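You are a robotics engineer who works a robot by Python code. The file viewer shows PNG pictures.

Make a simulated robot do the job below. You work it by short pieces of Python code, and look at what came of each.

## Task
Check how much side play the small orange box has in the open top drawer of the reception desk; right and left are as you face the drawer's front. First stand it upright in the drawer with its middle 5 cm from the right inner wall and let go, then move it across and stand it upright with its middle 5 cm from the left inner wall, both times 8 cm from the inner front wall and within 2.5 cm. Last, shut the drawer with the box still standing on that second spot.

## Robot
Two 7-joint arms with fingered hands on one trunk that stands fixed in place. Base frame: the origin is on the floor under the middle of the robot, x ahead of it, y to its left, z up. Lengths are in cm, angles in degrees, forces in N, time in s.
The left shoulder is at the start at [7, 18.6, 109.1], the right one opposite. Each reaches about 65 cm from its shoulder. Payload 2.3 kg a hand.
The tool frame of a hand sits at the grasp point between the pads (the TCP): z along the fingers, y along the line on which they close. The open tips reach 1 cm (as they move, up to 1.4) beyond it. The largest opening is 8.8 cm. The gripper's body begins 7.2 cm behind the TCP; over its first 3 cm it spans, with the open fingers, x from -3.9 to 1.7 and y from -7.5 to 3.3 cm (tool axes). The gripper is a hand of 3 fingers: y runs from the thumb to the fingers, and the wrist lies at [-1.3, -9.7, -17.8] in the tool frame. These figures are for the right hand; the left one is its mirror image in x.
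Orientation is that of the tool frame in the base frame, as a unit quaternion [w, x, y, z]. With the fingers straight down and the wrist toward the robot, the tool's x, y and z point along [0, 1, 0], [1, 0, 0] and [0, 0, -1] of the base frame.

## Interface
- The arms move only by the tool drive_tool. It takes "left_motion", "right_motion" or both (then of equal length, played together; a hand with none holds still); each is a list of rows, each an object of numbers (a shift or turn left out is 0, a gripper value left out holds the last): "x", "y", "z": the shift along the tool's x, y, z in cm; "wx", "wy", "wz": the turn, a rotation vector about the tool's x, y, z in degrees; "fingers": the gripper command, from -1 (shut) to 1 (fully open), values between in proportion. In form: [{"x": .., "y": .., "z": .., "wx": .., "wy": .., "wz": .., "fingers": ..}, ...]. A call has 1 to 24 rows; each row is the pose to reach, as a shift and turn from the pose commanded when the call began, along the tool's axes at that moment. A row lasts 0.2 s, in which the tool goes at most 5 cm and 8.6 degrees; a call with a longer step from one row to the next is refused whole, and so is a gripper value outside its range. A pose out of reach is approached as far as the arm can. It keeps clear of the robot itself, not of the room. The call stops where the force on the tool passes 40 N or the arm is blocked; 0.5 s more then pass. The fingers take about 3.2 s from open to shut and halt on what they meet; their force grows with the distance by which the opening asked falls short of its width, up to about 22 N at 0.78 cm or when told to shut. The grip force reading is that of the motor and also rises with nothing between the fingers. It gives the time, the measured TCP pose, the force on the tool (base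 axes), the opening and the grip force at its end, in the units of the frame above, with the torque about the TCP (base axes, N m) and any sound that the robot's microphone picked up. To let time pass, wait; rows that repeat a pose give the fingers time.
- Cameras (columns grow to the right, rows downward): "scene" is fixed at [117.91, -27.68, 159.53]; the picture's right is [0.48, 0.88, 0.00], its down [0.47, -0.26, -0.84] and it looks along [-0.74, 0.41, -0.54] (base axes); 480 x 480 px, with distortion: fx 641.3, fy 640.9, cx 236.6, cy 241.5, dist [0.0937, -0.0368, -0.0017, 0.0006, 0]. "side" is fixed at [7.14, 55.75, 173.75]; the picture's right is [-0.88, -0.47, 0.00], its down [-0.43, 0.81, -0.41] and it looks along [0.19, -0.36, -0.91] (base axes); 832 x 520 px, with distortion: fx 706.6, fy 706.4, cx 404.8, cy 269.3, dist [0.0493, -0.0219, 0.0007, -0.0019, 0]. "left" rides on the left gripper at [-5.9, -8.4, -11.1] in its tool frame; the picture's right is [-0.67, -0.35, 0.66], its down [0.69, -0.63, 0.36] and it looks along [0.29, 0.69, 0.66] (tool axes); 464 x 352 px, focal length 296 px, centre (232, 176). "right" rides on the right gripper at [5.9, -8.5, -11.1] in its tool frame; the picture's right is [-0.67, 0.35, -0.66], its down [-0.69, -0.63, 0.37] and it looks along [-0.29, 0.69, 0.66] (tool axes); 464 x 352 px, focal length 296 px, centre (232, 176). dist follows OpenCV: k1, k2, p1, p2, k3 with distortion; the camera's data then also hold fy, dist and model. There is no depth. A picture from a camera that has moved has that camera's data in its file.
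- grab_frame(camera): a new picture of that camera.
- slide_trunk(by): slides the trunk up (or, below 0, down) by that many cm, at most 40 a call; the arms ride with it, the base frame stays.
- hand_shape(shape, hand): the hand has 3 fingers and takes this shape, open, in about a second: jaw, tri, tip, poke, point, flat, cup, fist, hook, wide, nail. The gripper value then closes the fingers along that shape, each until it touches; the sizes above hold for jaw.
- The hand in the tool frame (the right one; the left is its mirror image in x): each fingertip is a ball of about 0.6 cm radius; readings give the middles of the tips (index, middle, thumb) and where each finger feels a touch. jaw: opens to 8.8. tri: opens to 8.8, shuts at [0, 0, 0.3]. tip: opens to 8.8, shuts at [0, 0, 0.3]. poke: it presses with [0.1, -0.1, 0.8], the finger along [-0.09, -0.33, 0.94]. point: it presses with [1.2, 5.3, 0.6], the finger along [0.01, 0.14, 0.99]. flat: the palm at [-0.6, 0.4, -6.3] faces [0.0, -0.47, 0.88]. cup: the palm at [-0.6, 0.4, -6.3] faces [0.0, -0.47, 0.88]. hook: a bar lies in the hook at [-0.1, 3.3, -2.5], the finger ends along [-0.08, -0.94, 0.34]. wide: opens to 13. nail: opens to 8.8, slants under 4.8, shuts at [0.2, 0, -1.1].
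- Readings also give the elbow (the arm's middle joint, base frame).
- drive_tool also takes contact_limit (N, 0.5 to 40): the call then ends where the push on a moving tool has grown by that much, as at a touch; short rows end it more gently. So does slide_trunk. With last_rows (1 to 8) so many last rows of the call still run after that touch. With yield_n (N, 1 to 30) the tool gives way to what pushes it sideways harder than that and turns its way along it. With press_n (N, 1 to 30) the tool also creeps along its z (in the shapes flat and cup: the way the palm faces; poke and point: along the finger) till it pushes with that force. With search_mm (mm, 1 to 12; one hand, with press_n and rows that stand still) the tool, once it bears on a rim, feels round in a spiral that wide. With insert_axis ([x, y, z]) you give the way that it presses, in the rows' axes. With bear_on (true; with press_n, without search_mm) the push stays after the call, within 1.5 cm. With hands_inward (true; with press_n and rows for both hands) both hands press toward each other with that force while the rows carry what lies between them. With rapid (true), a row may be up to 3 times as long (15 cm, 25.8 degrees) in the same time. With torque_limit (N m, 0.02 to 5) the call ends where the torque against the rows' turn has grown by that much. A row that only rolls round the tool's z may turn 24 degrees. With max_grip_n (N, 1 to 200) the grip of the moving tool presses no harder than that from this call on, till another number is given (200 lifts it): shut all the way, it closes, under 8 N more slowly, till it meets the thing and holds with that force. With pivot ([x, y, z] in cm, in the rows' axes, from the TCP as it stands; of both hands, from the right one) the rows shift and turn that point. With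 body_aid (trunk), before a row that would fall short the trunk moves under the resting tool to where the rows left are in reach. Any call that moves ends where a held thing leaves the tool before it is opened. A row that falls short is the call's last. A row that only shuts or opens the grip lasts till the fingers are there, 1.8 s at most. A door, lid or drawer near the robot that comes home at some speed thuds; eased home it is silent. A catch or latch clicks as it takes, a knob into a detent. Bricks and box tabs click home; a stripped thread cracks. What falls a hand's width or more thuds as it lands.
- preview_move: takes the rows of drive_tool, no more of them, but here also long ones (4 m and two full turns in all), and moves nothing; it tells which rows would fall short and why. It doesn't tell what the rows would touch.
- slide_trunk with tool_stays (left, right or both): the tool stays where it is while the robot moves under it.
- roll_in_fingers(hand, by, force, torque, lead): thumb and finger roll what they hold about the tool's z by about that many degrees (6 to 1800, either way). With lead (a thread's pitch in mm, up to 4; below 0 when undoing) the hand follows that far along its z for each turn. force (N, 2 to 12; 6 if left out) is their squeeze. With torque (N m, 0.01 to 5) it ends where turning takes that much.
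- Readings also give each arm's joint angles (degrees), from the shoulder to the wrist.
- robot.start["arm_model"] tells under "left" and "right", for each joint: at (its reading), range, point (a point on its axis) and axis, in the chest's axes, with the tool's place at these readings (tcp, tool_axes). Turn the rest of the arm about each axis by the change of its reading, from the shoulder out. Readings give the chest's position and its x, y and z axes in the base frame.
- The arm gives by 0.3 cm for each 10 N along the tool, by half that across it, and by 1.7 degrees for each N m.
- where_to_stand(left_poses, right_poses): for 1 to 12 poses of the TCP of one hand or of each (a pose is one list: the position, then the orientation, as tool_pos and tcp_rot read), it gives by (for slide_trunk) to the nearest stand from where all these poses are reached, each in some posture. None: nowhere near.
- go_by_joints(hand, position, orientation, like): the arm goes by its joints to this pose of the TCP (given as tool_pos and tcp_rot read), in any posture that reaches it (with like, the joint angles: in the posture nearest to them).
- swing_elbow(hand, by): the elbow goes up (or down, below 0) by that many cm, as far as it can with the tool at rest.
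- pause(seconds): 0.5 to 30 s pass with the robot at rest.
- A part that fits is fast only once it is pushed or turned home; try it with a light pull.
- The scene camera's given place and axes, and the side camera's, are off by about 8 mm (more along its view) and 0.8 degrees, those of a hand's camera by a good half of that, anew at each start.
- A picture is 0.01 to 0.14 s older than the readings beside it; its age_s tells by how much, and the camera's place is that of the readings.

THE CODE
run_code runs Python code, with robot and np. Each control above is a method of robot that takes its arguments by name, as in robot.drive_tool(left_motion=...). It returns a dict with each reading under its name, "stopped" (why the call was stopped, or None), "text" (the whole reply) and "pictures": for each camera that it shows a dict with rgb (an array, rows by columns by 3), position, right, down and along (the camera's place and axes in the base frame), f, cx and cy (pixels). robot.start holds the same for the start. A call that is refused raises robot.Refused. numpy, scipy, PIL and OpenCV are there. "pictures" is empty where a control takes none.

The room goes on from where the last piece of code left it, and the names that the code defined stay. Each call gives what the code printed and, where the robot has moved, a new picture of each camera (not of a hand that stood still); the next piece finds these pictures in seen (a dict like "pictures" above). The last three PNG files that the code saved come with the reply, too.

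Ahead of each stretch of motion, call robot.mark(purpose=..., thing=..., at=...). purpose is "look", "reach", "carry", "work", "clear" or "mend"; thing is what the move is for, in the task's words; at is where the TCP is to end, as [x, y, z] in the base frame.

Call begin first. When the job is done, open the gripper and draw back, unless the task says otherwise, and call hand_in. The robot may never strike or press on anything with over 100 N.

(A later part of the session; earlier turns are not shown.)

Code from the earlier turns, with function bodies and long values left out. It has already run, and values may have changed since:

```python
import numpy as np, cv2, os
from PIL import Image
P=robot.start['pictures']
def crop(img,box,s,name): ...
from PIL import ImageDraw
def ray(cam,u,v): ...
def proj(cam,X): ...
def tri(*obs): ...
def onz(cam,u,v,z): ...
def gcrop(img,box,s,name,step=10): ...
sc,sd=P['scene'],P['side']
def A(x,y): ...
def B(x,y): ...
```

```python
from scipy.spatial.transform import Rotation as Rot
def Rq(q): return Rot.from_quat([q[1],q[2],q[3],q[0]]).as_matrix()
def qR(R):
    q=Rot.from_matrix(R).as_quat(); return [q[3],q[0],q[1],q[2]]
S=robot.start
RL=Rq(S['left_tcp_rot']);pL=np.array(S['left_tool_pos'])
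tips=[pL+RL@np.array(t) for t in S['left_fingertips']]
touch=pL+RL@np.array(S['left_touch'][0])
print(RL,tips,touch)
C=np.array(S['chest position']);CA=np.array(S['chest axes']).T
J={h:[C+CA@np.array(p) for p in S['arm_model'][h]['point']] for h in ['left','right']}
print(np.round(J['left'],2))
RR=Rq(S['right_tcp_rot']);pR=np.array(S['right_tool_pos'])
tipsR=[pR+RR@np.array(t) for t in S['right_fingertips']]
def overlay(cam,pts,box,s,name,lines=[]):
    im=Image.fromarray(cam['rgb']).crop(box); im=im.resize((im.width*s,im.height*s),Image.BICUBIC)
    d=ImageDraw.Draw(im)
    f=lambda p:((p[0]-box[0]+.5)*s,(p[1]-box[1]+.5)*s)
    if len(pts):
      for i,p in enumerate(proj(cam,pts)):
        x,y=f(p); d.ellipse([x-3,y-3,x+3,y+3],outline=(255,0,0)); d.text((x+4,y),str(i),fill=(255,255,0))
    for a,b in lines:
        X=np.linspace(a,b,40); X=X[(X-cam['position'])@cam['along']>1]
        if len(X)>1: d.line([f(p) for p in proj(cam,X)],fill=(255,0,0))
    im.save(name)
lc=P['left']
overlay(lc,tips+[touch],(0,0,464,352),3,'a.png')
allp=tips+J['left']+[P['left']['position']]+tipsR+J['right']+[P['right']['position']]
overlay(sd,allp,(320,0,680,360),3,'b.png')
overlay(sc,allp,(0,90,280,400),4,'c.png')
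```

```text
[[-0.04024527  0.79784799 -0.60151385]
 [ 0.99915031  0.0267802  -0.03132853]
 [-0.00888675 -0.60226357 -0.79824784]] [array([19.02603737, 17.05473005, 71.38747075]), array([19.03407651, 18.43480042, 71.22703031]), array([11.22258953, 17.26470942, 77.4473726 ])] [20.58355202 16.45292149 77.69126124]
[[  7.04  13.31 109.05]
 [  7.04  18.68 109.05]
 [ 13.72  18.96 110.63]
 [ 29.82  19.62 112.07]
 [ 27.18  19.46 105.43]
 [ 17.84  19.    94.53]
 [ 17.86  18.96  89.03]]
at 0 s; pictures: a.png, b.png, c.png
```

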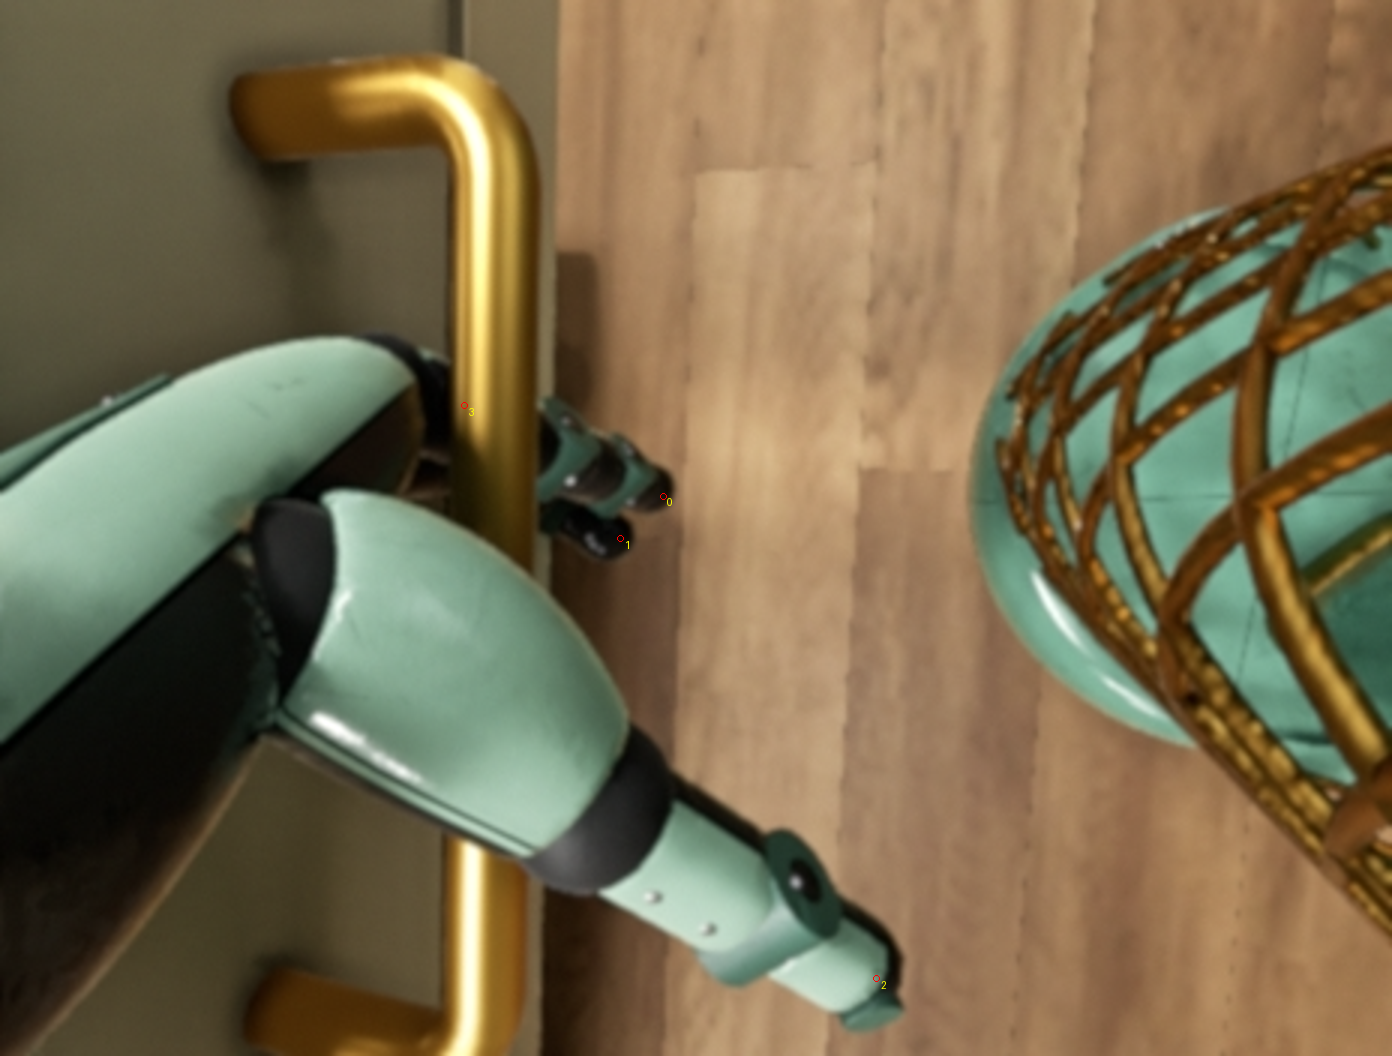

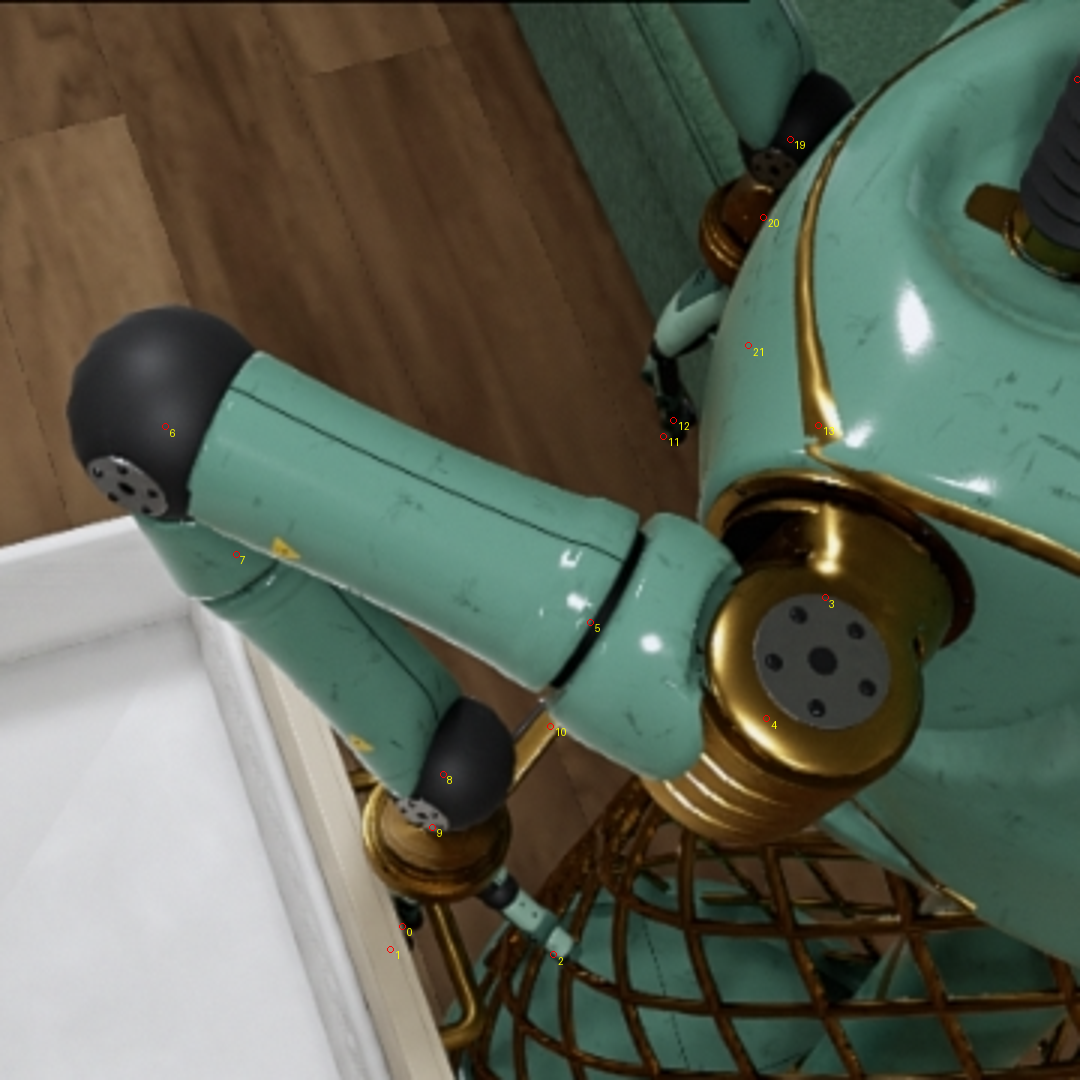

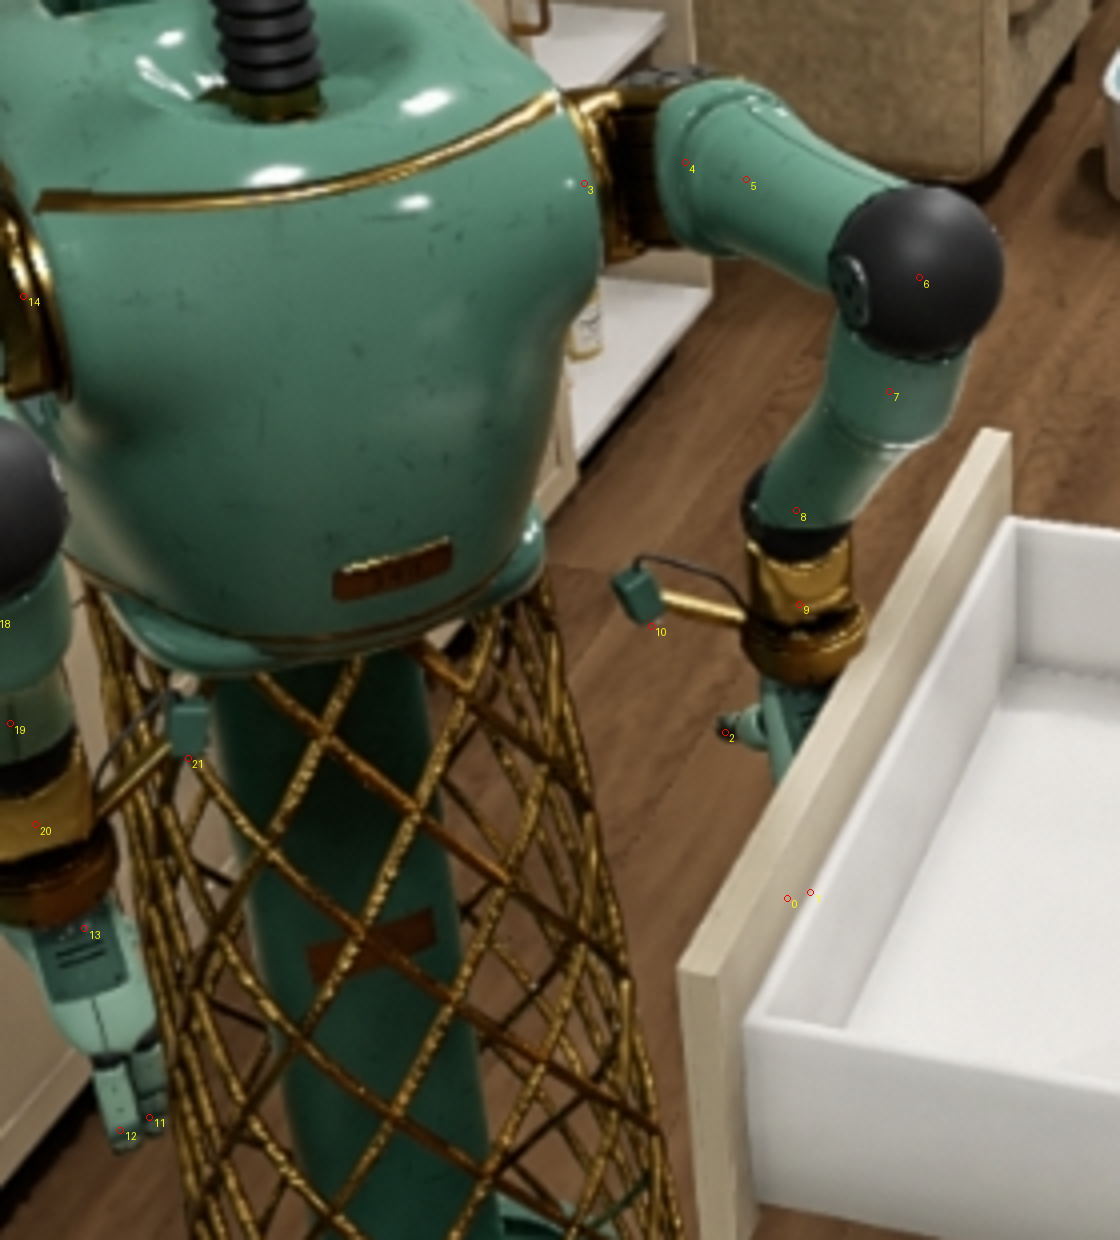

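```python
from scipy.optimize import least_squares
def adj(cam,d):
    c=dict(cam);R=Rot.from_rotvec(np.radians(d[3:6])).as_matrix()
    c['position']=np.array(cam['position'])+d[:3]
    for k in ['right','down','along']: c[k]=R@np.array(cam[k])
    return c
init=dict(x0=21,y0=23,th=43,W=20,t=1.2,zf=73.5,zt=82.7,zb=72.5,tp=1.8,Wp=23,zpt=87,zpb=71,ud=28,vd=-25,zd=90.3,zdb=87.5,
 bu=23,bv=11,bth=-25,ba=3,bb=3,bz=83.4,h=3.5,zh=79,Lh=6.4,r=.55)
names=list(init)
class NS: pass
def mk(x):
    m=NS()
    for n,v in zip(names,x): setattr(m,n,v)
    a=np.radians(m.th);m.U=np.array([np.cos(a),np.sin(a),0]);m.V=np.array([-np.sin(a),np.cos(a),0]);m.O=np.array([m.x0,m.y0,0])
    m.D=lambda u,v,z:m.O+u*m.U+v*m.V+np.array([0,0,z])
    m.inv=lambda X:np.stack([(np.array(X)-m.O)@m.U,(np.array(X)-m.O)@m.V,np.array(X)[...,2]],-1)
    b=np.radians(m.bth)
    m.Bx=lambda i,j,z:m.D(m.bu+i*m.ba*np.cos(b)-j*m.bb*np.sin(b),m.bv+i*m.ba*np.sin(b)+j*m.bb*np.cos(b),z)
    return m
def lineres(cam,a,b,uv):
    o,r=ray(cam,*uv);n=np.cross(a-o,b-o);n/=np.linalg.norm(n);return (r@n)*cam['f']
def raydist(cam,a,b,uv):
    o,r=ray(cam,*uv);n=np.cross(b-a,r);n/=np.linalg.norm(n);return (a-o)@n
def res(x):
    m=mk(x);n=len(names);D=m.D
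    c1=adj(sc,x[n:n+6]);c2=adj(sd,x[n+6:n+12]);c3=adj(lc,x[n+12:n+18])
    uo=-m.t-m.tp;ui=-m.t
    pts=[(c1,D(uo,m.Wp,m.zpt),(245,196.2)),(c1,D(ui,m.Wp,m.zpt),(252.6,197.6)),(c1,D(uo,-m.Wp,m.zpt),(168.5,331.3)),(c1,D(ui,-m.Wp,m.zpt),(178.3,333.5)),
     (c1,D(uo,-m.Wp,m.zpb),(175.3,404.2)),(c1,D(ui,-m.Wp,m.zpb),(184.3,405.6)),(c1,D(0,m.W,m.zt),(253.6,221.2)),(c1,D(ui,m.W+m.t,m.zt),(251.2,218.4)),
     (c1,D(0,m.W,m.zf),(253.7,255.3)),(c1,D(0,-m.W,m.zt),(190.3,343)),(c1,D(ui,-m.W-m.t,m.zt),(185,345.5)),(c1,D(ui,-m.W-m.t,m.zb),(189,390.2)),
     (c1,D(m.ud,m.vd,m.zd),(340,348.3)),(c1,D(m.ud,m.vd,m.zdb),(338.7,360.5)),
     (c2,D(uo,m.Wp,m.zpt),(507.8,462.2)),(c2,D(ui,m.Wp,m.zpt),(493.6,466.8)),(c2,D(uo,m.Wp,m.zpb),(491.3,483.3)),(c2,D(ui,m.Wp,m.zpb),(480,486.8)),
     (c2,D(0,m.W,m.zt),(473.5,452)),(c2,D(ui,m.W+m.t,m.zt),(483.5,456.7)),(c2,D(ui,m.W+m.t,m.zb),(475,471)),(c2,D(0,-m.W,m.zf),(383.3,204.8)),(c2,D(m.ud,m.vd,m.zd),(189.5,169)),
     (c2,m.Bx(-1,-1,m.bz),(297.3,405.3)),(c2,m.Bx(-1,1,m.bz),(285.2,453)),(c2,m.Bx(1,-1,m.bz),(251.5,396.8)),(c2,m.Bx(-1,-1,m.zf),(307.4,423.5)),(c2,m.Bx(-1,1,m.zf),(296.3,466.5)),
     (c1,m.Bx(-1,-1,m.bz),(332,260)),(c1,m.Bx(-1,1,m.bz),(349,247.8)),(c1,m.Bx(-1,-1,m.zf),(329,298.8))]
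    r=[]
    for c,X,uv in pts: r+=list((proj(c,X)[0]-uv)/0.6)
    for c,a,b,uv in [(c2,D(0,-m.W-m.t,m.zt),D(20,-m.W-m.t,m.zt),(363,171.6)),(c2,D(0,-m.W-m.t,m.zt),D(20,-m.W-m.t,m.zt),(213,209.4)),(c2,D(0,-m.W,m.zf),D(20,-m.W,m.zf),(215,248.3)),
       (c1,D(0,m.W+m.t,m.zt),D(20,m.W+m.t,m.zt),(304,225)),(c1,D(0,m.W,m.zt),D(20,m.W,m.zt),(363,235.8)),(c1,D(0,-m.W-m.t,m.zb),D(20,-m.W-m.t,m.zb),(356,424.7)),
       (c2,D(m.ud,0,m.zd),D(m.ud,10,m.zd),(253.3,479)),(c2,D(m.ud,0,m.zdb),D(m.ud,10,m.zdb),(258,479)),(c1,D(m.ud,0,m.zd),D(m.ud,10,m.zd),(365.5,230)),
       (c2,D(uo,0,m.zpt),D(uo,10,m.zpt),(429.8,242.5)),(c1,D(0,0,m.zf),D(0,10,m.zf),(210.5,346)),
       (c3,D(uo,0,m.zpb),D(uo,10,m.zpb),(186,5)),(c3,D(uo,0,m.zpb),D(uo,10,m.zpb),(180.3,340))]:
        r.append(lineres(c,a,b,uv)/0.7)
    ub=uo-m.h
    for c,a,b,uv,s in [(c3,D(ub,0,m.zh),D(ub,10,m.zh),(149,80),.03),(c3,D(ub,0,m.zh),D(ub,10,m.zh),(179.5,80),.03),(c3,D(ub,0,m.zh),D(ub,10,m.zh),(147,310),.03),(c3,D(ub,0,m.zh),D(ub,10,m.zh),(175.3,310),.03),
        (c2,D(ub,0,m.zh),D(ub,10,m.zh),(462.5,304),.1),(c2,D(ub,0,m.zh),D(ub,10,m.zh),(470,304),.1),(c2,D(ub,0,m.zh),D(ub,10,m.zh),(472.3,330),.1),(c2,D(ub,0,m.zh),D(ub,10,m.zh),(479.8,330),.1),
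        (c3,D(ub,-m.Lh,m.zh),D(uo,-m.Lh,m.zh),(105,20.8),.04),(c3,D(ub,-m.Lh,m.zh),D(uo,-m.Lh,m.zh),(105,52),.04),(c3,D(ub,m.Lh,m.zh),D(uo,m.Lh,m.zh),(115,327.5),.05),
        (c2,D(ub,-m.Lh,m.zh),D(uo,-m.Lh,m.zh),(438,255.7),.1),(c2,D(ub,-m.Lh,m.zh),D(uo,-m.Lh,m.zh),(440,263.3),.1),(c2,D(ub,m.Lh,m.zh),D(uo,m.Lh,m.zh),(469,341.6),.1),(c2,D(ub,m.Lh,m.zh),D(uo,m.Lh,m.zh),(471,349.3),.1)]:
        r.append((abs(raydist(c,a,b,uv))-m.r)/s)
    for c,X,uv,s in [(c1,J['left'][3],(228.5,157.5),1.2),(c2,J['left'][3],(376.8,136.2),2.5),(c2,tips[2],(508.2,316.2),2),(c1,tips[2],(181.3,272),1.5),
        (c1,tipsR[0],(37.5,371),1.5),(c1,tipsR[1],(30.5,374.5),1.5),(c2,tipsR[0],(544.5,145),2),(c3,tips[0],(216.5,162),3),(c3,tips[1],(203,178),3)]:
        r+=list((proj(c,X)[0]-uv)/s)
    r+=list(x[n:n+12]/np.array([.6,.6,.6,.55,.55,.55]*2))+list(x[n+12:]/np.array([.3,.3,.3,.35,.35,.35]))
    return np.array(r)
x0=np.r_[list(init.values()),np.zeros(18)]
sol=least_squares(res,x0);x=sol.x;m=mk(x);n=len(names)
sig=np.sqrt(np.diag(np.linalg.inv(sol.jac.T@sol.jac)))
print({k:(round(v,2),round(s,2)) for k,v,s in zip(names,x.tolist(),sig.tolist())});print(np.round(x[n:],2).reshape(3,6));print(np.round(sol.fun,1))
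dsc,dsd,dlc=x[n:n+6],x[n+6:n+12],x[n+12:]
print('tips',m.inv(np.array(tips)),'touch',m.inv(touch),'tcp',m.inv(pL),'J',m.inv(np.array(J['left'])),'robot',m.inv(np.zeros(3)))
```

```text
{'x0': (22.47, 0.1), 'y0': (22.49, 0.1), 'th': (44.81, 0.19), 'W': (21.77, 0.09), 't': (0.92, 0.04), 'zf': (72.3, 0.18), 'zt': (82.04, 0.15), 'zb': (71.03, 0.2), 'tp': (1.85, 0.05), 'Wp': (24.76, 0.09), 'zpt': (86.61, 0.15), 'zpb': (69.09, 0.18), 'ud': (26.26, 0.1), 'vd': (-25.0, 0.14), 'zd': (89.93, 0.17), 'zdb': (87.28, 0.21), 'bu': (24.3, 0.1), 'bv': (10.96, 0.07), 'bth': (-27.6, 0.57), 'ba': (3.07, 0.05), 'bb': (3.06, 0.04), 'bz': (82.65, 0.18), 'h': (3.61, 0.06), 'zh': (77.93, 0.16), 'Lh': (7.02, 0.06), 'r': (0.6, 0.01)}
[[-0.4   0.64 -0.44 -0.78  0.27 -0.29]
 [-0.12  0.72 -0.05 -0.11 -0.21  0.2 ]
 [-0.33 -0.23  0.33  0.12  0.12 -0.18]]
[ 0.3  0.1  0.4 -0.6  0.4  0.3  1.1 -0.3 -0.  -0.6  0.7  0.4 -0.4 -0.4
 -1.   0.2 -0.6  0.4  1.5  0.  -0.6 -0.  -1.8  0.  -0.6 -0.3 -0.3  0.2
 -0.3  0.3 -0.9  0.2  0.7 -0.1 -1.   0.6  1.4 -0.5  0.  -0.1  1.4 -0.9
 -1.2 -0.5  0.6 -0.   0.1  0.5 -0.4 -0.  -0.1  0.3  0.  -0.7  0.3 -0.1
 -0.1 -0.4  0.2  0.1 -0.3  0.2  0.1  0.3 -0.2 -0.8  0.4 -0.7 -0.  -1.2
 -0.5  0.3 -0.7  0.5 -0.5  0.1  0.3  0.6  0.1 -0.7 -1.  -1.3 -0.6 -0.2
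  0.1  0.5  0.4 -0.6 -0.6 -0.2 -0.2 -0.5  1.2  0.9 -0.2 -0.2  0.1 -0.
  0.4 -0.2  0.2 -0.3  0.1 -0.5 -0.   0.2 -0.  -0.4 -0.7  1.1 -0.7 -1.4
  0.5 -0.5 -0.2  1.2 -0.1 -0.2 -0.4  0.4 -1.1 -0.8  1.1  0.3  0.3 -0.5]
tips [[ -6.26891042  -1.42805137  71.38747075]
 [ -5.29051892  -0.45470202  71.22703031]
 [-11.65664378   4.22086169  77.4473726 ]] touch [-5.58817807 -2.95272474 77.69126124] tcp [-8.71845142  1.49236983 74.51      ] J [[-17.41009662   4.36053778 109.053327  ]
 [-13.62450047   8.16923349 109.049568  ]
 [ -8.69079613   3.66182357 110.631358  ]
 [  3.19161868  -7.21647803 112.073318  ]
 [  1.21162768  -5.46655643 105.434385  ]
 [ -5.73961596   0.78314951  94.533725  ]
 [ -5.75149492   0.74722373  89.033578  ]] robot [-31.78625034  -0.1168389    0.        ]
at 0 s; pictures: none, as the robot has not moved
```

```python
rc=P['right']
gcrop(rc['rgb'],(215,105,400,260),6,'a.png')
gcrop(sd['rgb'],(520,30,610,160),8,'b.png')
gcrop(sc['rgb'],(0,270,70,385),9,'c.png')
c1=adj(sc,dsc);c2=adj(sd,dsd)
def onplane(cam,u,v,p0,nrm):
    o,r=ray(cam,u,v);return o+r*((p0-o)@nrm)/(r@nrm)
for uv in [(342.5,442.5),(352.5,444.7),(363.5,366)]:
    print(m.inv(onplane(c1,*uv,m.D(0,-m.Wp,0),m.V)))
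```

```text
[ 28.1807378  -24.75927685  68.40820173]
[ 29.89792501 -24.75927685  68.41284419]
[ 30.18450999 -24.75927685  86.90325011]
at 0 s; pictures: a.png, b.png, c.png
```

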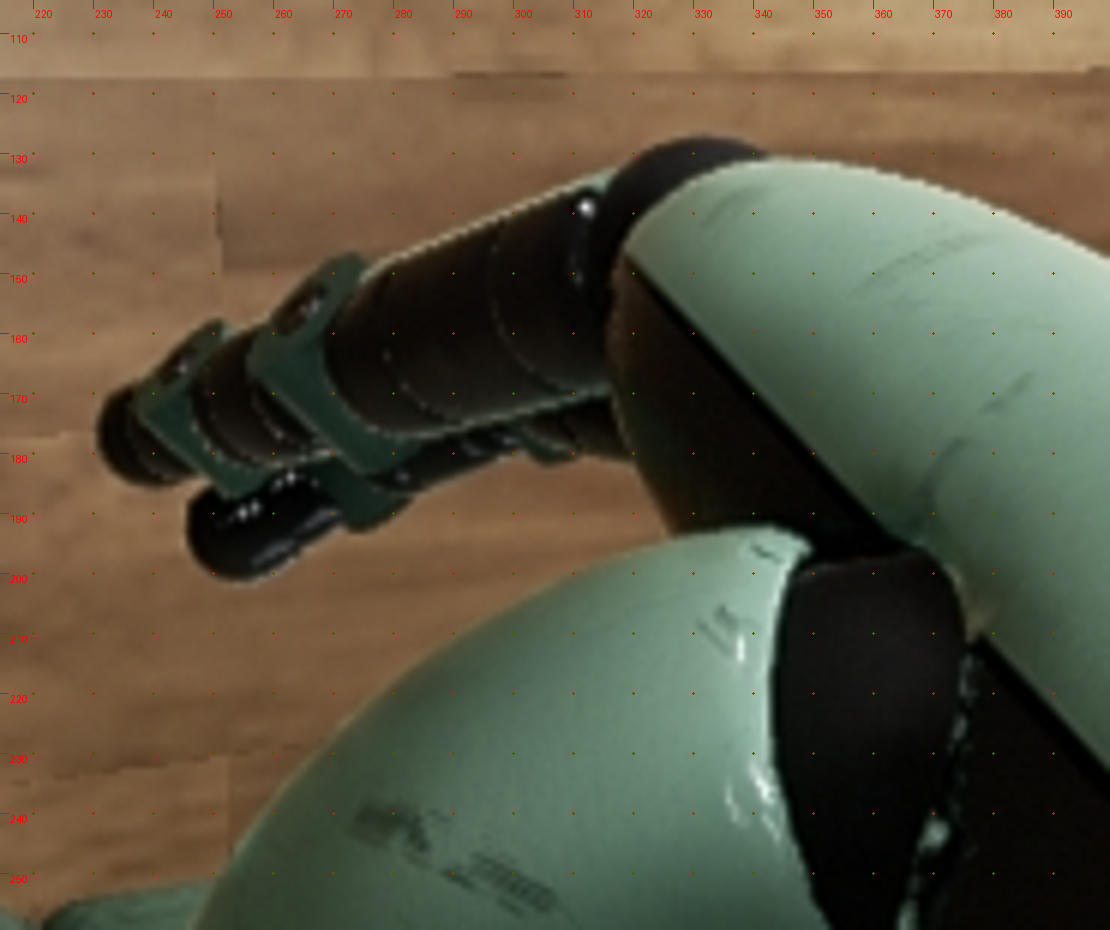

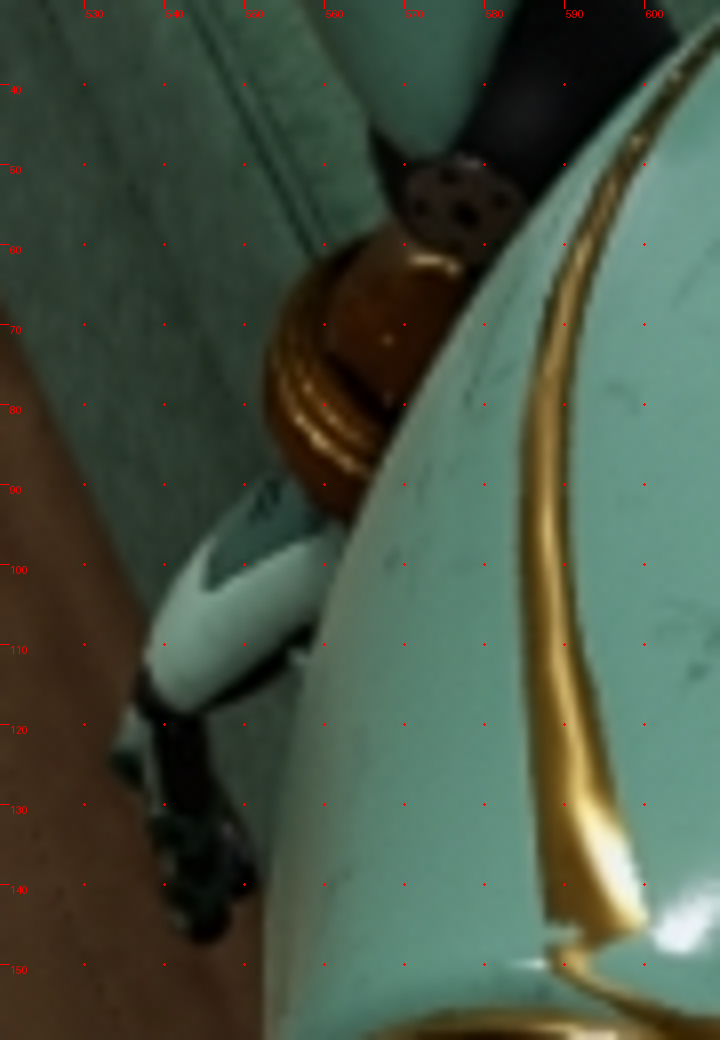

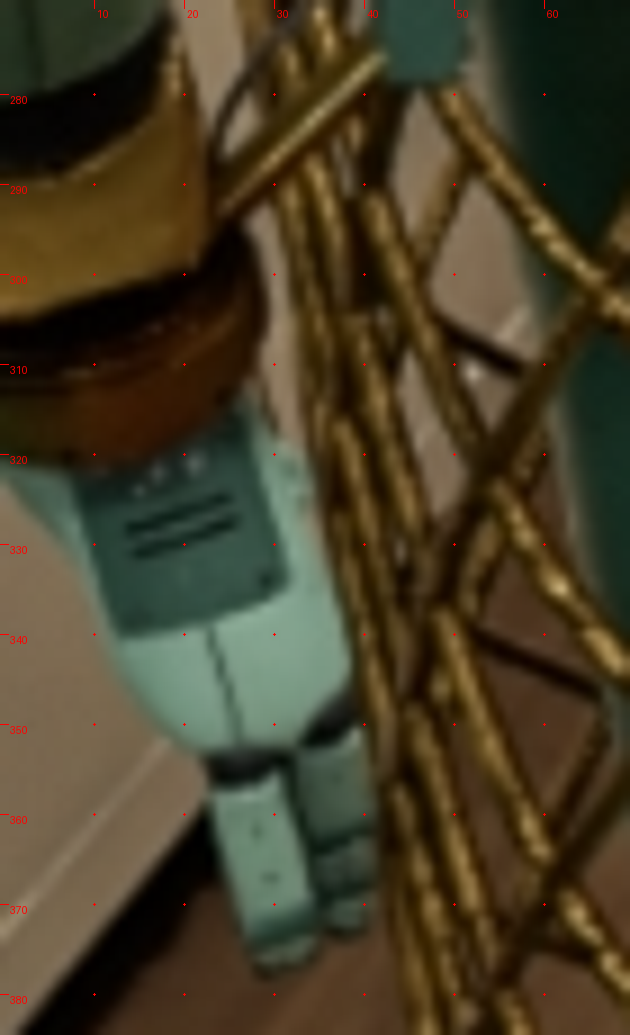

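```python
# correct right hand camera by its fingertips
s2=least_squares(lambda d:np.r_[(proj(adj(rc,d),tipsR[0])[0]-(239.5,176.5))/1,(proj(adj(rc,d),tipsR[1])[0]-(254.5,192))/1,d/np.array([.3,.3,.3,.35,.35,.35])],np.zeros(6))
c4=adj(rc,s2.x);print(s2.x,s2.fun[:4])
T=lambda X:np.round(RR.T@(X-pR),2)
for n_,obs in [('iMCP',[(c4,331,146),(c1,36,348),(c2,542,115)]),('iPIP',[(c4,272,165),(c1,37,363),(c2,543,133)]),('iDIP',[(c4,250,173),(c1,37.5,369),(c2,544,140)]),
  ('mMCP',[(c1,27,352),(c2,540,113)]),('mPIP',[(c4,307,166),(c1,30.5,373),(c2,537.5,124)]),('mDIP',[(c4,274,180),(c2,543,133)])]:
    X,e=tri(*obs);t=T(X);tl=t*[-1,1,1];print(n_,t,np.round(e,2),np.round(m.inv(pL+RL@tl),2))
c3=adj(lc,dlc)
for n_,uv,xx in [('iMCP',(130,130),-.8),('iPIP',(184,151),-.6),('iDIP',(206,159),-.5)]:
    X=onplane(c3,*uv,pL+RL[:,0]*xx,RL[:,0]);print(n_,np.round(RL.T@(X-pL),2),np.round(m.inv(X),2))
```

```text
[ 0.54454317  0.10269393 -0.01485985  0.0611398  -0.22124445  0.0834159 ] [ 0.67170214  0.22583296 -0.49931519 -0.56965764]
iMCP [ 0.89  2.07 -6.75] [0.12 0.1  0.19] [-5.08 -3.   78.66]
iPIP [ 0.54  3.98 -2.61] [0.16 0.01 0.17] [-5.58 -2.12 74.2 ]
iDIP [ 0.4   4.7  -0.68] [0.05 0.02 0.06] [-5.93 -1.63 72.23]
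mMCP [-0.37  2.6  -6.45] [0.46 0.46] [-4.05 -2.24 78.09]
mPIP [-1.09  5.53 -3.28] [0.2  0.03 0.18] [-3.28 -2.03 73.79]
mDIP [-1.09  5.51 -0.98] [0.06 0.06] [-4.32 -1.09 71.96]
iMCP [-0.8   2.48 -6.46] [-4.91 -3.04 78.18]
iPIP [-0.6   3.75 -2.93] [-5.62 -2.16 74.59]
iDIP [-0.5   4.51 -0.89] [-6.02 -1.69 72.5 ]
at 0 s; pictures: none, as the robot has not moved
```

```python
def chain(pts,n=5):
    out=[]
    for a,b in zip(pts[:-1],pts[1:]): out+=list(np.linspace(a,b,n,endpoint=False))
    return out+[np.array(pts[-1])]
Tl=lambda X:RL.T@(np.array(X)-pL)
ax=RL.T@np.array([0,0,1.]);wr=Tl(J['left'][5]);print('wrist',wr,'axis',ax)
e1=np.cross(ax,[1,0,0]);e1/=np.linalg.norm(e1);e2=np.cross(ax,e1)
idx=chain([(-.85,2.25,-6.6,.75),(-.57,3.87,-2.75,.7),(-.47,4.6,-.8,.65),(-.47,4.9,.22,.6)],8)
mid=chain([(.9,2.5,-6.5,.75),(1.05,5.3,-3.2,.7),(1,5.5,-1,.65),(.91,5.04,.3,.6)],8)
thb=chain([(-.5,-2.2,-8.5,1.2),(-.3,-3.8,-4.5,.9),(0,-4.8,-1.5,.7),(0,-4.97,.07,.6)])
palm=chain([(-1,1.6,-7.2,1),(-.5,-3.5,-9.5,1.2)])+chain([(1.4,1.6,-7.2,1),(2.5,-3.5,-9.5,1.2)])
fl=[np.r_[wr-ax*d+2.4*(np.cos(a)*e1+np.sin(a)*e2),.6] for d in (6.5,7.7,8.9) for a in np.linspace(0,2*np.pi,16,endpoint=False)]
other=[np.r_[wr,3],np.r_[wr-ax*4,2.6],np.array([-6.2,-9.2,-11.9,1.6])]
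SP=np.array(idx+mid+thb+palm+fl+other)
def sdbox(X,lo,hi):
    lo=np.array(lo);hi=np.array(hi);q=np.abs(X-(lo+hi)/2)-(hi-lo)/2
    return np.linalg.norm(np.maximum(q,0),axis=-1)+np.minimum(q.max(-1),0)
def sdseg(X,a,b):
    a=np.array(a);b=np.array(b);t=np.clip((X-a)@(b-a)/((b-a)@(b-a)),0,1);return np.linalg.norm(X-a-t[:,None]*(b-a),axis=1)
def clear(p,R,du=0,SP=SP,full=False):
    X0=m.inv(p+SP[:,:3]@R.T);r=SP[:,3];X=X0-[du,0,0];uo=-m.t-m.tp;ub=uo-m.h
    d=dict(panel=sdbox(X,(uo,-m.Wp,m.zpb),(-m.t,m.Wp,m.zpt))-r,
      bar=np.min([sdseg(X,(ub,-m.Lh,m.zh),(ub,m.Lh,m.zh)),sdseg(X,(ub,-m.Lh,m.zh),(uo,-m.Lh,m.zh)),sdseg(X,(ub,m.Lh,m.zh),(uo,m.Lh,m.zh))],0)-r-m.r,
      walls=np.min([sdbox(X,(-m.t,-m.W,m.zb),(0,m.W,m.zt)),sdbox(X,(-m.t,m.W,m.zb),(40,m.W+m.t,m.zt)),sdbox(X,(-m.t,-m.W-m.t,m.zb),(40,-m.W,m.zt))],0)-r,
      desk=sdbox(X0,(m.ud,m.vd,m.zdb),(90,150,m.zd))-r)
    return d if full else {k:round(float(v.min()),2) for k,v in d.items()}
R0=np.array([[0,1,0],[1,0,0],[0,0,-1.]]).T
def ori(yaw,pitch=0,lean=0):
    # yaw of tool y in base; pitch>0: fingers point forward; lean>0: body leans toward tool +x
    return Rot.from_euler('z',yaw,degrees=True).as_matrix()@R0@Rot.from_euler('YX',[-lean,-pitch],degrees=True).as_matrix()
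s=least_squares(lambda a:Rot.from_matrix(ori(*a).T@RL).as_rotvec(),[0,-37,0]);a0=s.x;print(a0,clear(pL,RL))
F=np.array([.1,4,-4.]) # reference point among the fingers
f0=m.inv(pL+RL@F);print(f0)
from scipy.optimize import minimize_scalar
for rise in (0,1,2,3):
  print('rise',rise)
  for yaw in (15,30,45,60,70,80,90,100):
    row=[]
    for pitch in (-37,-30,-24,-18,-12,-6):
        R=ori(yaw,pitch)
        def c(u,sweep): return min(min(clear(m.D(u,-2.3,f0[2]+rise+dz)-R@F,R).values()) for dz in sweep)
        us=np.arange(-5.2,-3.4,.1)
        b1=max((c(u,[0]),u) for u in us);b2=max((c(u,np.arange(0,12,1.)),u) for u in us)
        row.append(f'{b1[0]:5.2f}/{b2[0]:5.2f}@{b2[1]:.1f}')
    print(yaw,*row)
```

```text
wrist [  1.31193335  -9.93200117 -17.6056866 ] axis [-0.00888675 -0.60226357 -0.79824784]
[  2.30659824 -37.0338936    0.50917984] {'panel': -0.16, 'bar': -0.06, 'walls': 1.69, 'desk': 29.01}
[-4.5162598  -2.21416775 75.2930484 ]
rise 0
15  0.08/-0.52@-3.9 -0.17/-0.42@-4.2 -0.30/-0.30@-4.4 -0.50/-0.50@-4.3 -0.70/-0.70@-4.2 -0.84/-0.89@-4.1
30  0.25/-0.45@-3.8  0.03/-0.32@-4.1 -0.14/-0.22@-4.4 -0.36/-0.36@-4.3 -0.58/-0.58@-4.2 -0.81/-0.81@-4.1
45  0.48/-0.32@-3.7  0.26/-0.19@-4.0  0.06/-0.02@-4.3 -0.21/-0.21@-4.3 -0.47/-0.47@-4.1 -0.74/-0.74@-4.0
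60  0.44/-0.37@-3.7  0.28/-0.12@-3.8  0.05/ 0.05@-4.1 -0.21/-0.21@-4.0 -0.48/-0.48@-3.8 -0.73/-0.73@-3.7
70  0.26/-0.49@-3.8  0.25/-0.09@-3.8  0.06/ 0.06@-3.9 -0.17/-0.17@-3.8 -0.44/-0.44@-3.7 -0.68/-0.68@-3.5
80  0.11/-0.55@-3.9  0.09/-0.20@-3.9  0.07/ 0.07@-3.8 -0.13/-0.13@-3.6 -0.36/-0.36@-3.5 -0.69/-0.69@-3.5
90  0.01/-0.56@-4.0 -0.01/-0.27@-4.0 -0.04/-0.04@-3.9 -0.12/-0.12@-3.6 -0.35/-0.35@-3.5 -0.66/-0.66@-3.5
100 -0.07/-0.57@-4.1 -0.10/-0.30@-4.1 -0.16/-0.16@-4.0 -0.22/-0.22@-3.8 -0.34/-0.34@-3.5 -0.59/-0.59@-3.5
rise 1
15 -0.02/-0.52@-3.9 -0.17/-0.42@-4.2 -0.29/-0.29@-4.4 -0.41/-0.41@-4.4 -0.60/-0.60@-4.3 -0.70/-0.70@-4.3
30  0.15/-0.45@-3.8 -0.01/-0.32@-4.1 -0.14/-0.22@-4.4 -0.28/-0.28@-4.4 -0.48/-0.48@-4.3 -0.60/-0.60@-4.3
45  0.38/-0.32@-3.7  0.21/-0.19@-4.0  0.08/-0.02@-4.3 -0.09/-0.09@-4.4 -0.27/-0.27@-4.3 -0.42/-0.42@-4.3
60  0.44/-0.37@-3.7  0.47/-0.12@-3.8  0.32/ 0.05@-4.1  0.16/ 0.16@-4.4  0.01/ 0.01@-4.3 -0.18/-0.18@-4.2
70  0.36/-0.49@-3.8  0.50/-0.09@-3.8  0.36/ 0.11@-4.0  0.24/ 0.24@-4.2  0.04/ 0.04@-4.1 -0.12/-0.12@-4.1
80  0.19/-0.55@-3.9  0.29/-0.20@-3.9  0.43/ 0.16@-3.9  0.27/ 0.27@-4.0  0.14/ 0.14@-4.0 -0.07/-0.07@-4.0
90  0.05/-0.56@-4.0  0.16/-0.27@-4.0  0.23/ 0.04@-4.0  0.29/ 0.29@-4.0  0.13/ 0.13@-3.9 -0.09/-0.09@-4.0
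100 -0.07/-0.57@-4.1  0.00/-0.30@-4.1  0.04/-0.06@-4.1  0.13/ 0.13@-4.1  0.11/ 0.11@-4.0 -0.09/-0.09@-4.0
rise 2
15 -0.12/-0.52@-3.9 -0.19/-0.42@-4.2 -0.29/-0.29@-4.4 -0.40/-0.40@-4.4 -0.50/-0.50@-4.4 -0.59/-0.59@-4.4
30  0.05/-0.45@-3.8 -0.06/-0.32@-4.1 -0.14/-0.22@-4.4 -0.26/-0.26@-4.4 -0.38/-0.38@-4.4 -0.48/-0.48@-4.4
45  0.26/-0.32@-3.7  0.12/-0.19@-4.0  0.08/-0.02@-4.3 -0.05/-0.05@-4.4 -0.17/-0.17@-4.4 -0.27/-0.27@-4.4
60  0.34/-0.37@-3.7  0.38/-0.12@-3.8  0.30/ 0.05@-4.1  0.23/ 0.23@-4.4  0.12/ 0.12@-4.4  0.02/ 0.02@-4.4
70  0.33/-0.49@-3.8  0.50/-0.09@-3.8  0.46/ 0.11@-4.0  0.40/ 0.24@-4.2  0.28/ 0.28@-4.4  0.15/ 0.15@-4.4
80  0.20/-0.55@-3.9  0.39/-0.20@-3.9  0.53/ 0.16@-3.9  0.46/ 0.33@-4.1  0.35/ 0.35@-4.2  0.15/ 0.15@-4.3
90  0.05/-0.56@-4.0  0.19/-0.27@-4.0  0.32/ 0.04@-4.0  0.45/ 0.36@-4.0  0.33/ 0.33@-4.1  0.11/ 0.11@-4.2
100 -0.07/-0.57@-4.1  0.03/-0.30@-4.1  0.14/-0.06@-4.1  0.24/ 0.17@-4.1  0.26/ 0.26@-4.1  0.11/ 0.11@-4.2
rise 3
15 -0.21/-0.52@-3.9 -0.25/-0.42@-4.2 -0.29/-0.29@-4.4 -0.30/-0.30@-4.5 -0.39/-0.39@-4.6 -0.39/-0.39@-4.6
30 -0.05/-0.45@-3.8 -0.11/-0.32@-4.1 -0.14/-0.22@-4.4 -0.17/-0.17@-4.5 -0.27/-0.27@-4.6 -0.28/-0.28@-4.6
45  0.14/-0.32@-3.7  0.11/-0.19@-4.0  0.07/-0.02@-4.3 -0.01/-0.01@-4.5 -0.07/-0.07@-4.5 -0.09/-0.09@-4.6
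60  0.23/-0.37@-3.7  0.31/-0.12@-3.8  0.27/ 0.05@-4.1  0.23/ 0.23@-4.4  0.21/ 0.21@-4.5  0.12/ 0.12@-4.5
70  0.20/-0.49@-3.8  0.47/-0.09@-3.8  0.46/ 0.11@-4.0  0.44/ 0.24@-4.2  0.36/ 0.36@-4.5  0.34/ 0.34@-4.5
80  0.19/-0.55@-3.9  0.43/-0.20@-3.9  0.63/ 0.16@-3.9  0.58/ 0.33@-4.1  0.57/ 0.48@-4.3  0.43/ 0.43@-4.5
90  0.07/-0.56@-4.0  0.29/-0.27@-4.0  0.42/ 0.04@-4.0  0.57/ 0.36@-4.0  0.52/ 0.43@-4.2  0.32/ 0.32@-4.5
100 -0.07/-0.57@-4.1  0.10/-0.30@-4.1  0.24/-0.06@-4.1  0.36/ 0.17@-4.1  0.37/ 0.36@-4.2  0.29/ 0.29@-4.4
at 0 s; pictures: none, as the robot has not moved
```

```python
from scipy.interpolate import PchipInterpolator as Pch
def rows_from(poses,p0,R0_,fingers=None):
    rows=[]
    for i,(p,R) in enumerate(poses):
        d=R0_.T@(p-p0);w=np.degrees(Rot.from_matrix(R0_.T@R).as_rotvec())
        r=dict(zip(['x','y','z','wx','wy','wz'],map(float,np.r_[d,w])))
        if fingers is not None:
            f=fingers[i] if np.ndim(fingers) else fingers
            if f is not None: r['fingers']=float(f)
        rows.append(r)
    return rows
def steps(poses,p0,R0_):
    out=[];pp,RP=p0,R0_
    for p,R in poses:
        out.append((round(float(np.linalg.norm(p-pp)),2),round(float(np.degrees(Rot.from_matrix(RP.T@R).magnitude())),1)));pp,RP=p,R
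    return out
K=np.array([[0,a0[0],a0[1],a0[2],f0[1],0],[7,45,-37,0,-2.5,0],[9,59,-32,0,-2.6,.8],[11,71,-25.5,0,-2.7,1.7],[14,80,-14,0,-2.8,3]])
ip=Pch(K[:,0],K[:,1:]);poses1=[];U=[]
for k in range(1,15):
    yaw,pi_,le,v,rise=ip(k);R=ori(yaw,pi_,le)
    sw=[0] if k<14 else np.arange(0,12,.5)
    b=max((min(min(clear(m.D(u,v,f0[2]+rise+dz)-R@F,R).values()) for dz in sw),u) for u in np.arange(-5.2,-3.4,.02))
    p=m.D(b[1],v,f0[2]+rise)-R@F;poses1.append((p,R))
    print(k,np.round(ip(k),1),np.round(b,2),'wrist',np.round(p+R@wr,1),round(np.linalg.norm(p+R@wr-J['left'][1]),1))
print(np.linalg.norm(J['left'][5]-J['left'][1]),steps(poses1,pL,RL))
rows1=rows_from(poses1,pL,RL)
print(robot.preview_move(left_motion=rows1)['text'])
yawG=m.th+m.bth+90;LEAN=25
RG=ori(yawG,0,LEAN);pG=m.D(m.bu,m.bv,81)
RS=ori(m.th,0,LEAN);p1=m.D(8,-m.W+5,81);p2=m.D(8,m.W-5,81)
RP=ori(m.th,0,0);p3=m.D(-9,13,80);p4=m.D(24.5,13,80)
for nme,p,R,du in [('G',pG,RG,0),('1',p1,RS,0),('2',p2,RS,0),('3',p3,RP,0),('4',p4,RP,31)]:
    print(nme,np.round(p,1),clear(p,R,du),'wrist',np.round(m.inv(p+R@wr),1),[round(np.linalg.norm(p+R@wr-J['left'][1]-[0,0,h]),1) for h in (0,10,14)])
print(robot.where_to_stand(left_poses=[list(map(float,p))+list(map(float,qR(R))) for p,R in [(pG,RG),(p1,RS),(p2,RS),(p3,RP),(p4,RP)]])['text'])
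```

```text
1 [  7.8 -37.    0.4  -2.2   0. ] [-0.03 -4.54] wrist [17.7 18.6 94.5] 18.0
2 [ 13.6 -37.    0.3  -2.3   0. ] [ 0.06 -4.52] wrist [17.7 18.3 94.5] 18.0
3 [ 19.5 -37.    0.2  -2.3   0. ] [ 0.15 -4.52] wrist [17.7 17.9 94.5] 18.0
4 [ 25.7 -37.    0.1  -2.4   0. ] [ 0.22 -4.52] wrist [17.7 17.5 94.5] 18.1
5 [ 32.  -37.    0.   -2.4   0. ] [ 0.3  -4.52] wrist [17.8 17.1 94.5] 18.1
6 [ 38.4 -37.    0.   -2.5   0. ] [ 0.4  -4.52] wrist [17.9 16.7 94.5] 18.2
7 [ 45.  -37.    0.   -2.5   0. ] [ 0.5  -4.52] wrist [18.1 16.3 94.5] 18.4
8 [ 52.  -35.2   0.   -2.5   0.3] [ 0.53 -4.48] wrist [18.  15.5 94.7] 18.3
9 [ 59.  -32.    0.   -2.6   0.8] [ 0.51 -4.4 ] wrist [17.8 14.2 95. ] 18.2
10 [ 65.6 -28.9   0.   -2.7   1.2] [ 0.53 -4.36] wrist [17.8 12.9 95.2] 18.5
11 [ 71.  -25.5   0.   -2.7   1.7] [ 0.51 -4.3 ] wrist [18.  11.6 95.3] 19.0
12 [ 74.9 -21.9   0.   -2.7   2.1] [ 0.52 -4.3 ] wrist [18.1 10.2 95.3] 19.6
13 [ 78.  -18.1   0.   -2.8   2.6] [ 0.55 -4.32] wrist [18.3  8.9 95.1] 20.4
14 [ 80.  -14.    0.   -2.8   3. ] [ 0.45 -4.24] wrist [18.5  7.7 94.9] 21.3
18.095174449463414 [(0.58, 5.5), (0.58, 5.8), (0.62, 6.0), (0.64, 6.1), (0.66, 6.3), (0.67, 6.4), (0.69, 6.6), (0.75, 7.3), (0.78, 7.7), (0.72, 7.3), (0.61, 6.4), (0.42, 5.3), (0.34, 5.0), (0.35, 4.5)]
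every row is in reach
left fingertips at the last pose, as now bent (base frame): [[21.9, 17.3, 74.0], [20.5, 17.6, 73.9], [19.7, 7.9, 76.5]]
G [32.  47.4 81. ] {'panel': 13.25, 'bar': 19.55, 'walls': 4.51, 'desk': 1.63} wrist [12.1  6.2 96.4] [np.float64(28.7), np.float64(34.3), np.float64(37.1)]
1 [40.  16.2 81. ] {'panel': 2.5, 'bar': 10.46, 'walls': 2.43, 'desk': 12.81} wrist [-1.9 -8.1 96.4] [np.float64(23.7), np.float64(30.3), np.float64(33.4)]
2 [16.3 40.  81. ] {'panel': 2.5, 'bar': 10.51, 'walls': 2.34, 'desk': 12.81} wrist [-1.9 25.4 96.4] [np.float64(24.4), np.float64(30.8), np.float64(33.8)]
3 [ 6.9 25.4 80. ] {'panel': 0.08, 'bar': 4.61, 'walls': 1.93, 'desk': 29.54} wrist [-18.9  14.3  97.6] [np.float64(14.0), np.float64(22.9), np.float64(26.7)]
4 [30.7 49.  80. ] {'panel': -1.58, 'bar': 4.73, 'walls': -0.57, 'desk': -0.82} wrist [14.6 14.3 97.6] [np.float64(31.0), np.float64(35.9), np.float64(38.5)]
by: 10.0
at 0 s; pictures: scene, side
```

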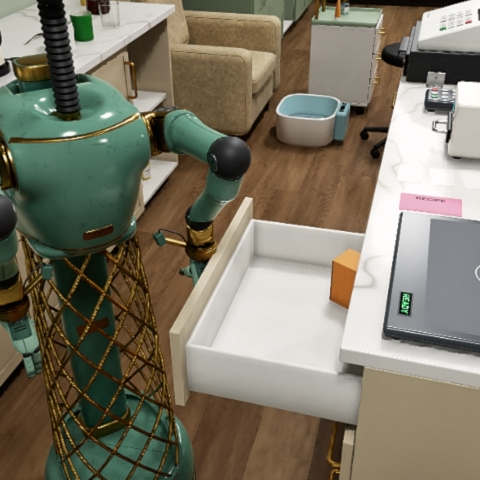

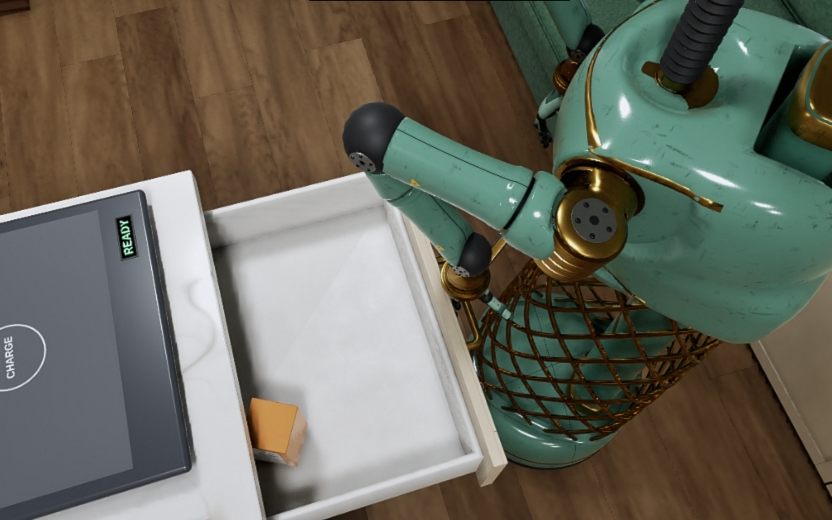

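```python
K=np.array([[0,a0[0],a0[1],a0[2],f0[0],f0[1],0],[6,45,-37,0,-4.5,-2.9,0],[8,59,-32,0,-4.42,-3.0,.8],[10,71,-25.5,0,-4.32,-3.05,1.7],[13,80,-14,0,-4.25,-3.1,3]])
ip=Pch(K[:,0],K[:,1:]);poses1=[]
for k in range(1,14):
    yaw,pi_,le,u,v,rise=ip(k);R=ori(yaw,pi_,le);p=m.D(u,v,f0[2]+rise)-R@F;poses1.append((p,R))
print(steps(poses1,pL,RL),[min(clear(*q).values()) for q in poses1])
robot.mark(purpose='clear',thing='drawer handle',at=[float(a) for a in poses1[-1][0]+[0,0,14]])
r=robot.drive_tool(left_motion=rows_from(poses1,pL,RL),contact_limit=12)
print(r['text'])
def cur(r): return np.array(r['left_tool_pos']),Rq(r['left_tcp_rot'])
p,R=cur(r);print(p-poses1[-1][0],np.degrees(Rot.from_matrix(R.T@poses1[-1][1]).as_rotvec()),[clear(p+[0,0,d],R) for d in range(0,8)])
```

```text
[(0.83, 7.2), (0.82, 7.2), (0.81, 7.1), (0.79, 7.1), (0.78, 7.1), (0.76, 7.1), (0.77, 7.4), (0.75, 7.6), (0.7, 7.3), (0.58, 6.4), (0.43, 5.3), (0.37, 5.0), (0.29, 4.5)] [-0.03, 0.11, 0.19, 0.28, 0.37, 0.48, 0.53, 0.5, 0.53, 0.51, 0.51, 0.49, 0.46]
clock: 4.8
left_tool_pos: [20.9, 12.51, 75.47]
left_tcp_rot: [-0.012, 0.088, 0.989, -0.122]
left_wrist_force: [0.7, 0.3, 0.4]
left_wrist_torque: [0.02, 0.04, 0.01]
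left_finger_gap: 8.78
left_finger_force: 0.0
left_shape: jaw
left_fingertips: [[-0.47, 4.9, 0.22], [0.91, 5.04, 0.3], [0.0, -4.97, 0.07]]
left_joint angles: [101.4, -6.1, 31.5, 135.4, 68.5, 58.5, 40.5]
left_elbow: [29.45, 14.89, 111.62]
right_tool_pos: [15.3, -17.46, 74.62]
right_tcp_rot: [-0.232, 0.683, 0.658, -0.219]
right_wrist_force: [-0.1, -0.1, 0.4]
right_wrist_torque: [-0.01, 0.01, 0.0]
right_finger_gap: 8.78
right_finger_force: 0.1
right_shape: jaw
right_fingertips: [[0.46, 4.88, 0.21], [-0.95, 5.02, 0.36], [-0.01, -5.01, 0.06]]
right_joint angles: [103.4, 2.3, -0.1, 143.9, 0.1, 40.6, -0.1]
right_elbow: [29.66, -19.7, 112.32]
left joints allow a turn about the tool's z of: [30.0, -260.0]
trunk travel left (down, up): [-64.9, 19.1]
chest position: [0.38, -0.14, 109.16]
chest axes: [[1.0, 0.0, -0.0039], [0.0, 1.0, 0.0006], [0.0039, -0.0006, 1.0]]
[0.00686632 0.01096253 0.09044692] [-0.07594987 -0.17071159 -0.14845945] [{'panel': 0.43, 'bar': 0.77, 'walls': 2.28, 'desk': 30.55}, {'panel': 0.43, 'bar': 0.9, 'walls': 2.28, 'desk': 30.4}, {'panel': 0.43, 'bar': 0.99, 'walls': 2.28, 'desk': 30.28}, {'panel': 0.43, 'bar': 0.71, 'walls': 2.28, 'desk': 30.2}, {'panel': 0.43, 'bar': 0.46, 'walls': 2.28, 'desk': 30.05}, {'panel': 0.43, 'bar': 0.75, 'walls': 2.29, 'desk': 29.87}, {'panel': 0.43, 'bar': 1.41, 'walls': 2.42, 'desk': 29.72}, {'panel': 0.43, 'bar': 2.25, 'walls': 2.5, 'desk': 29.61}]
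at 5 s; pictures: scene, left, side
```

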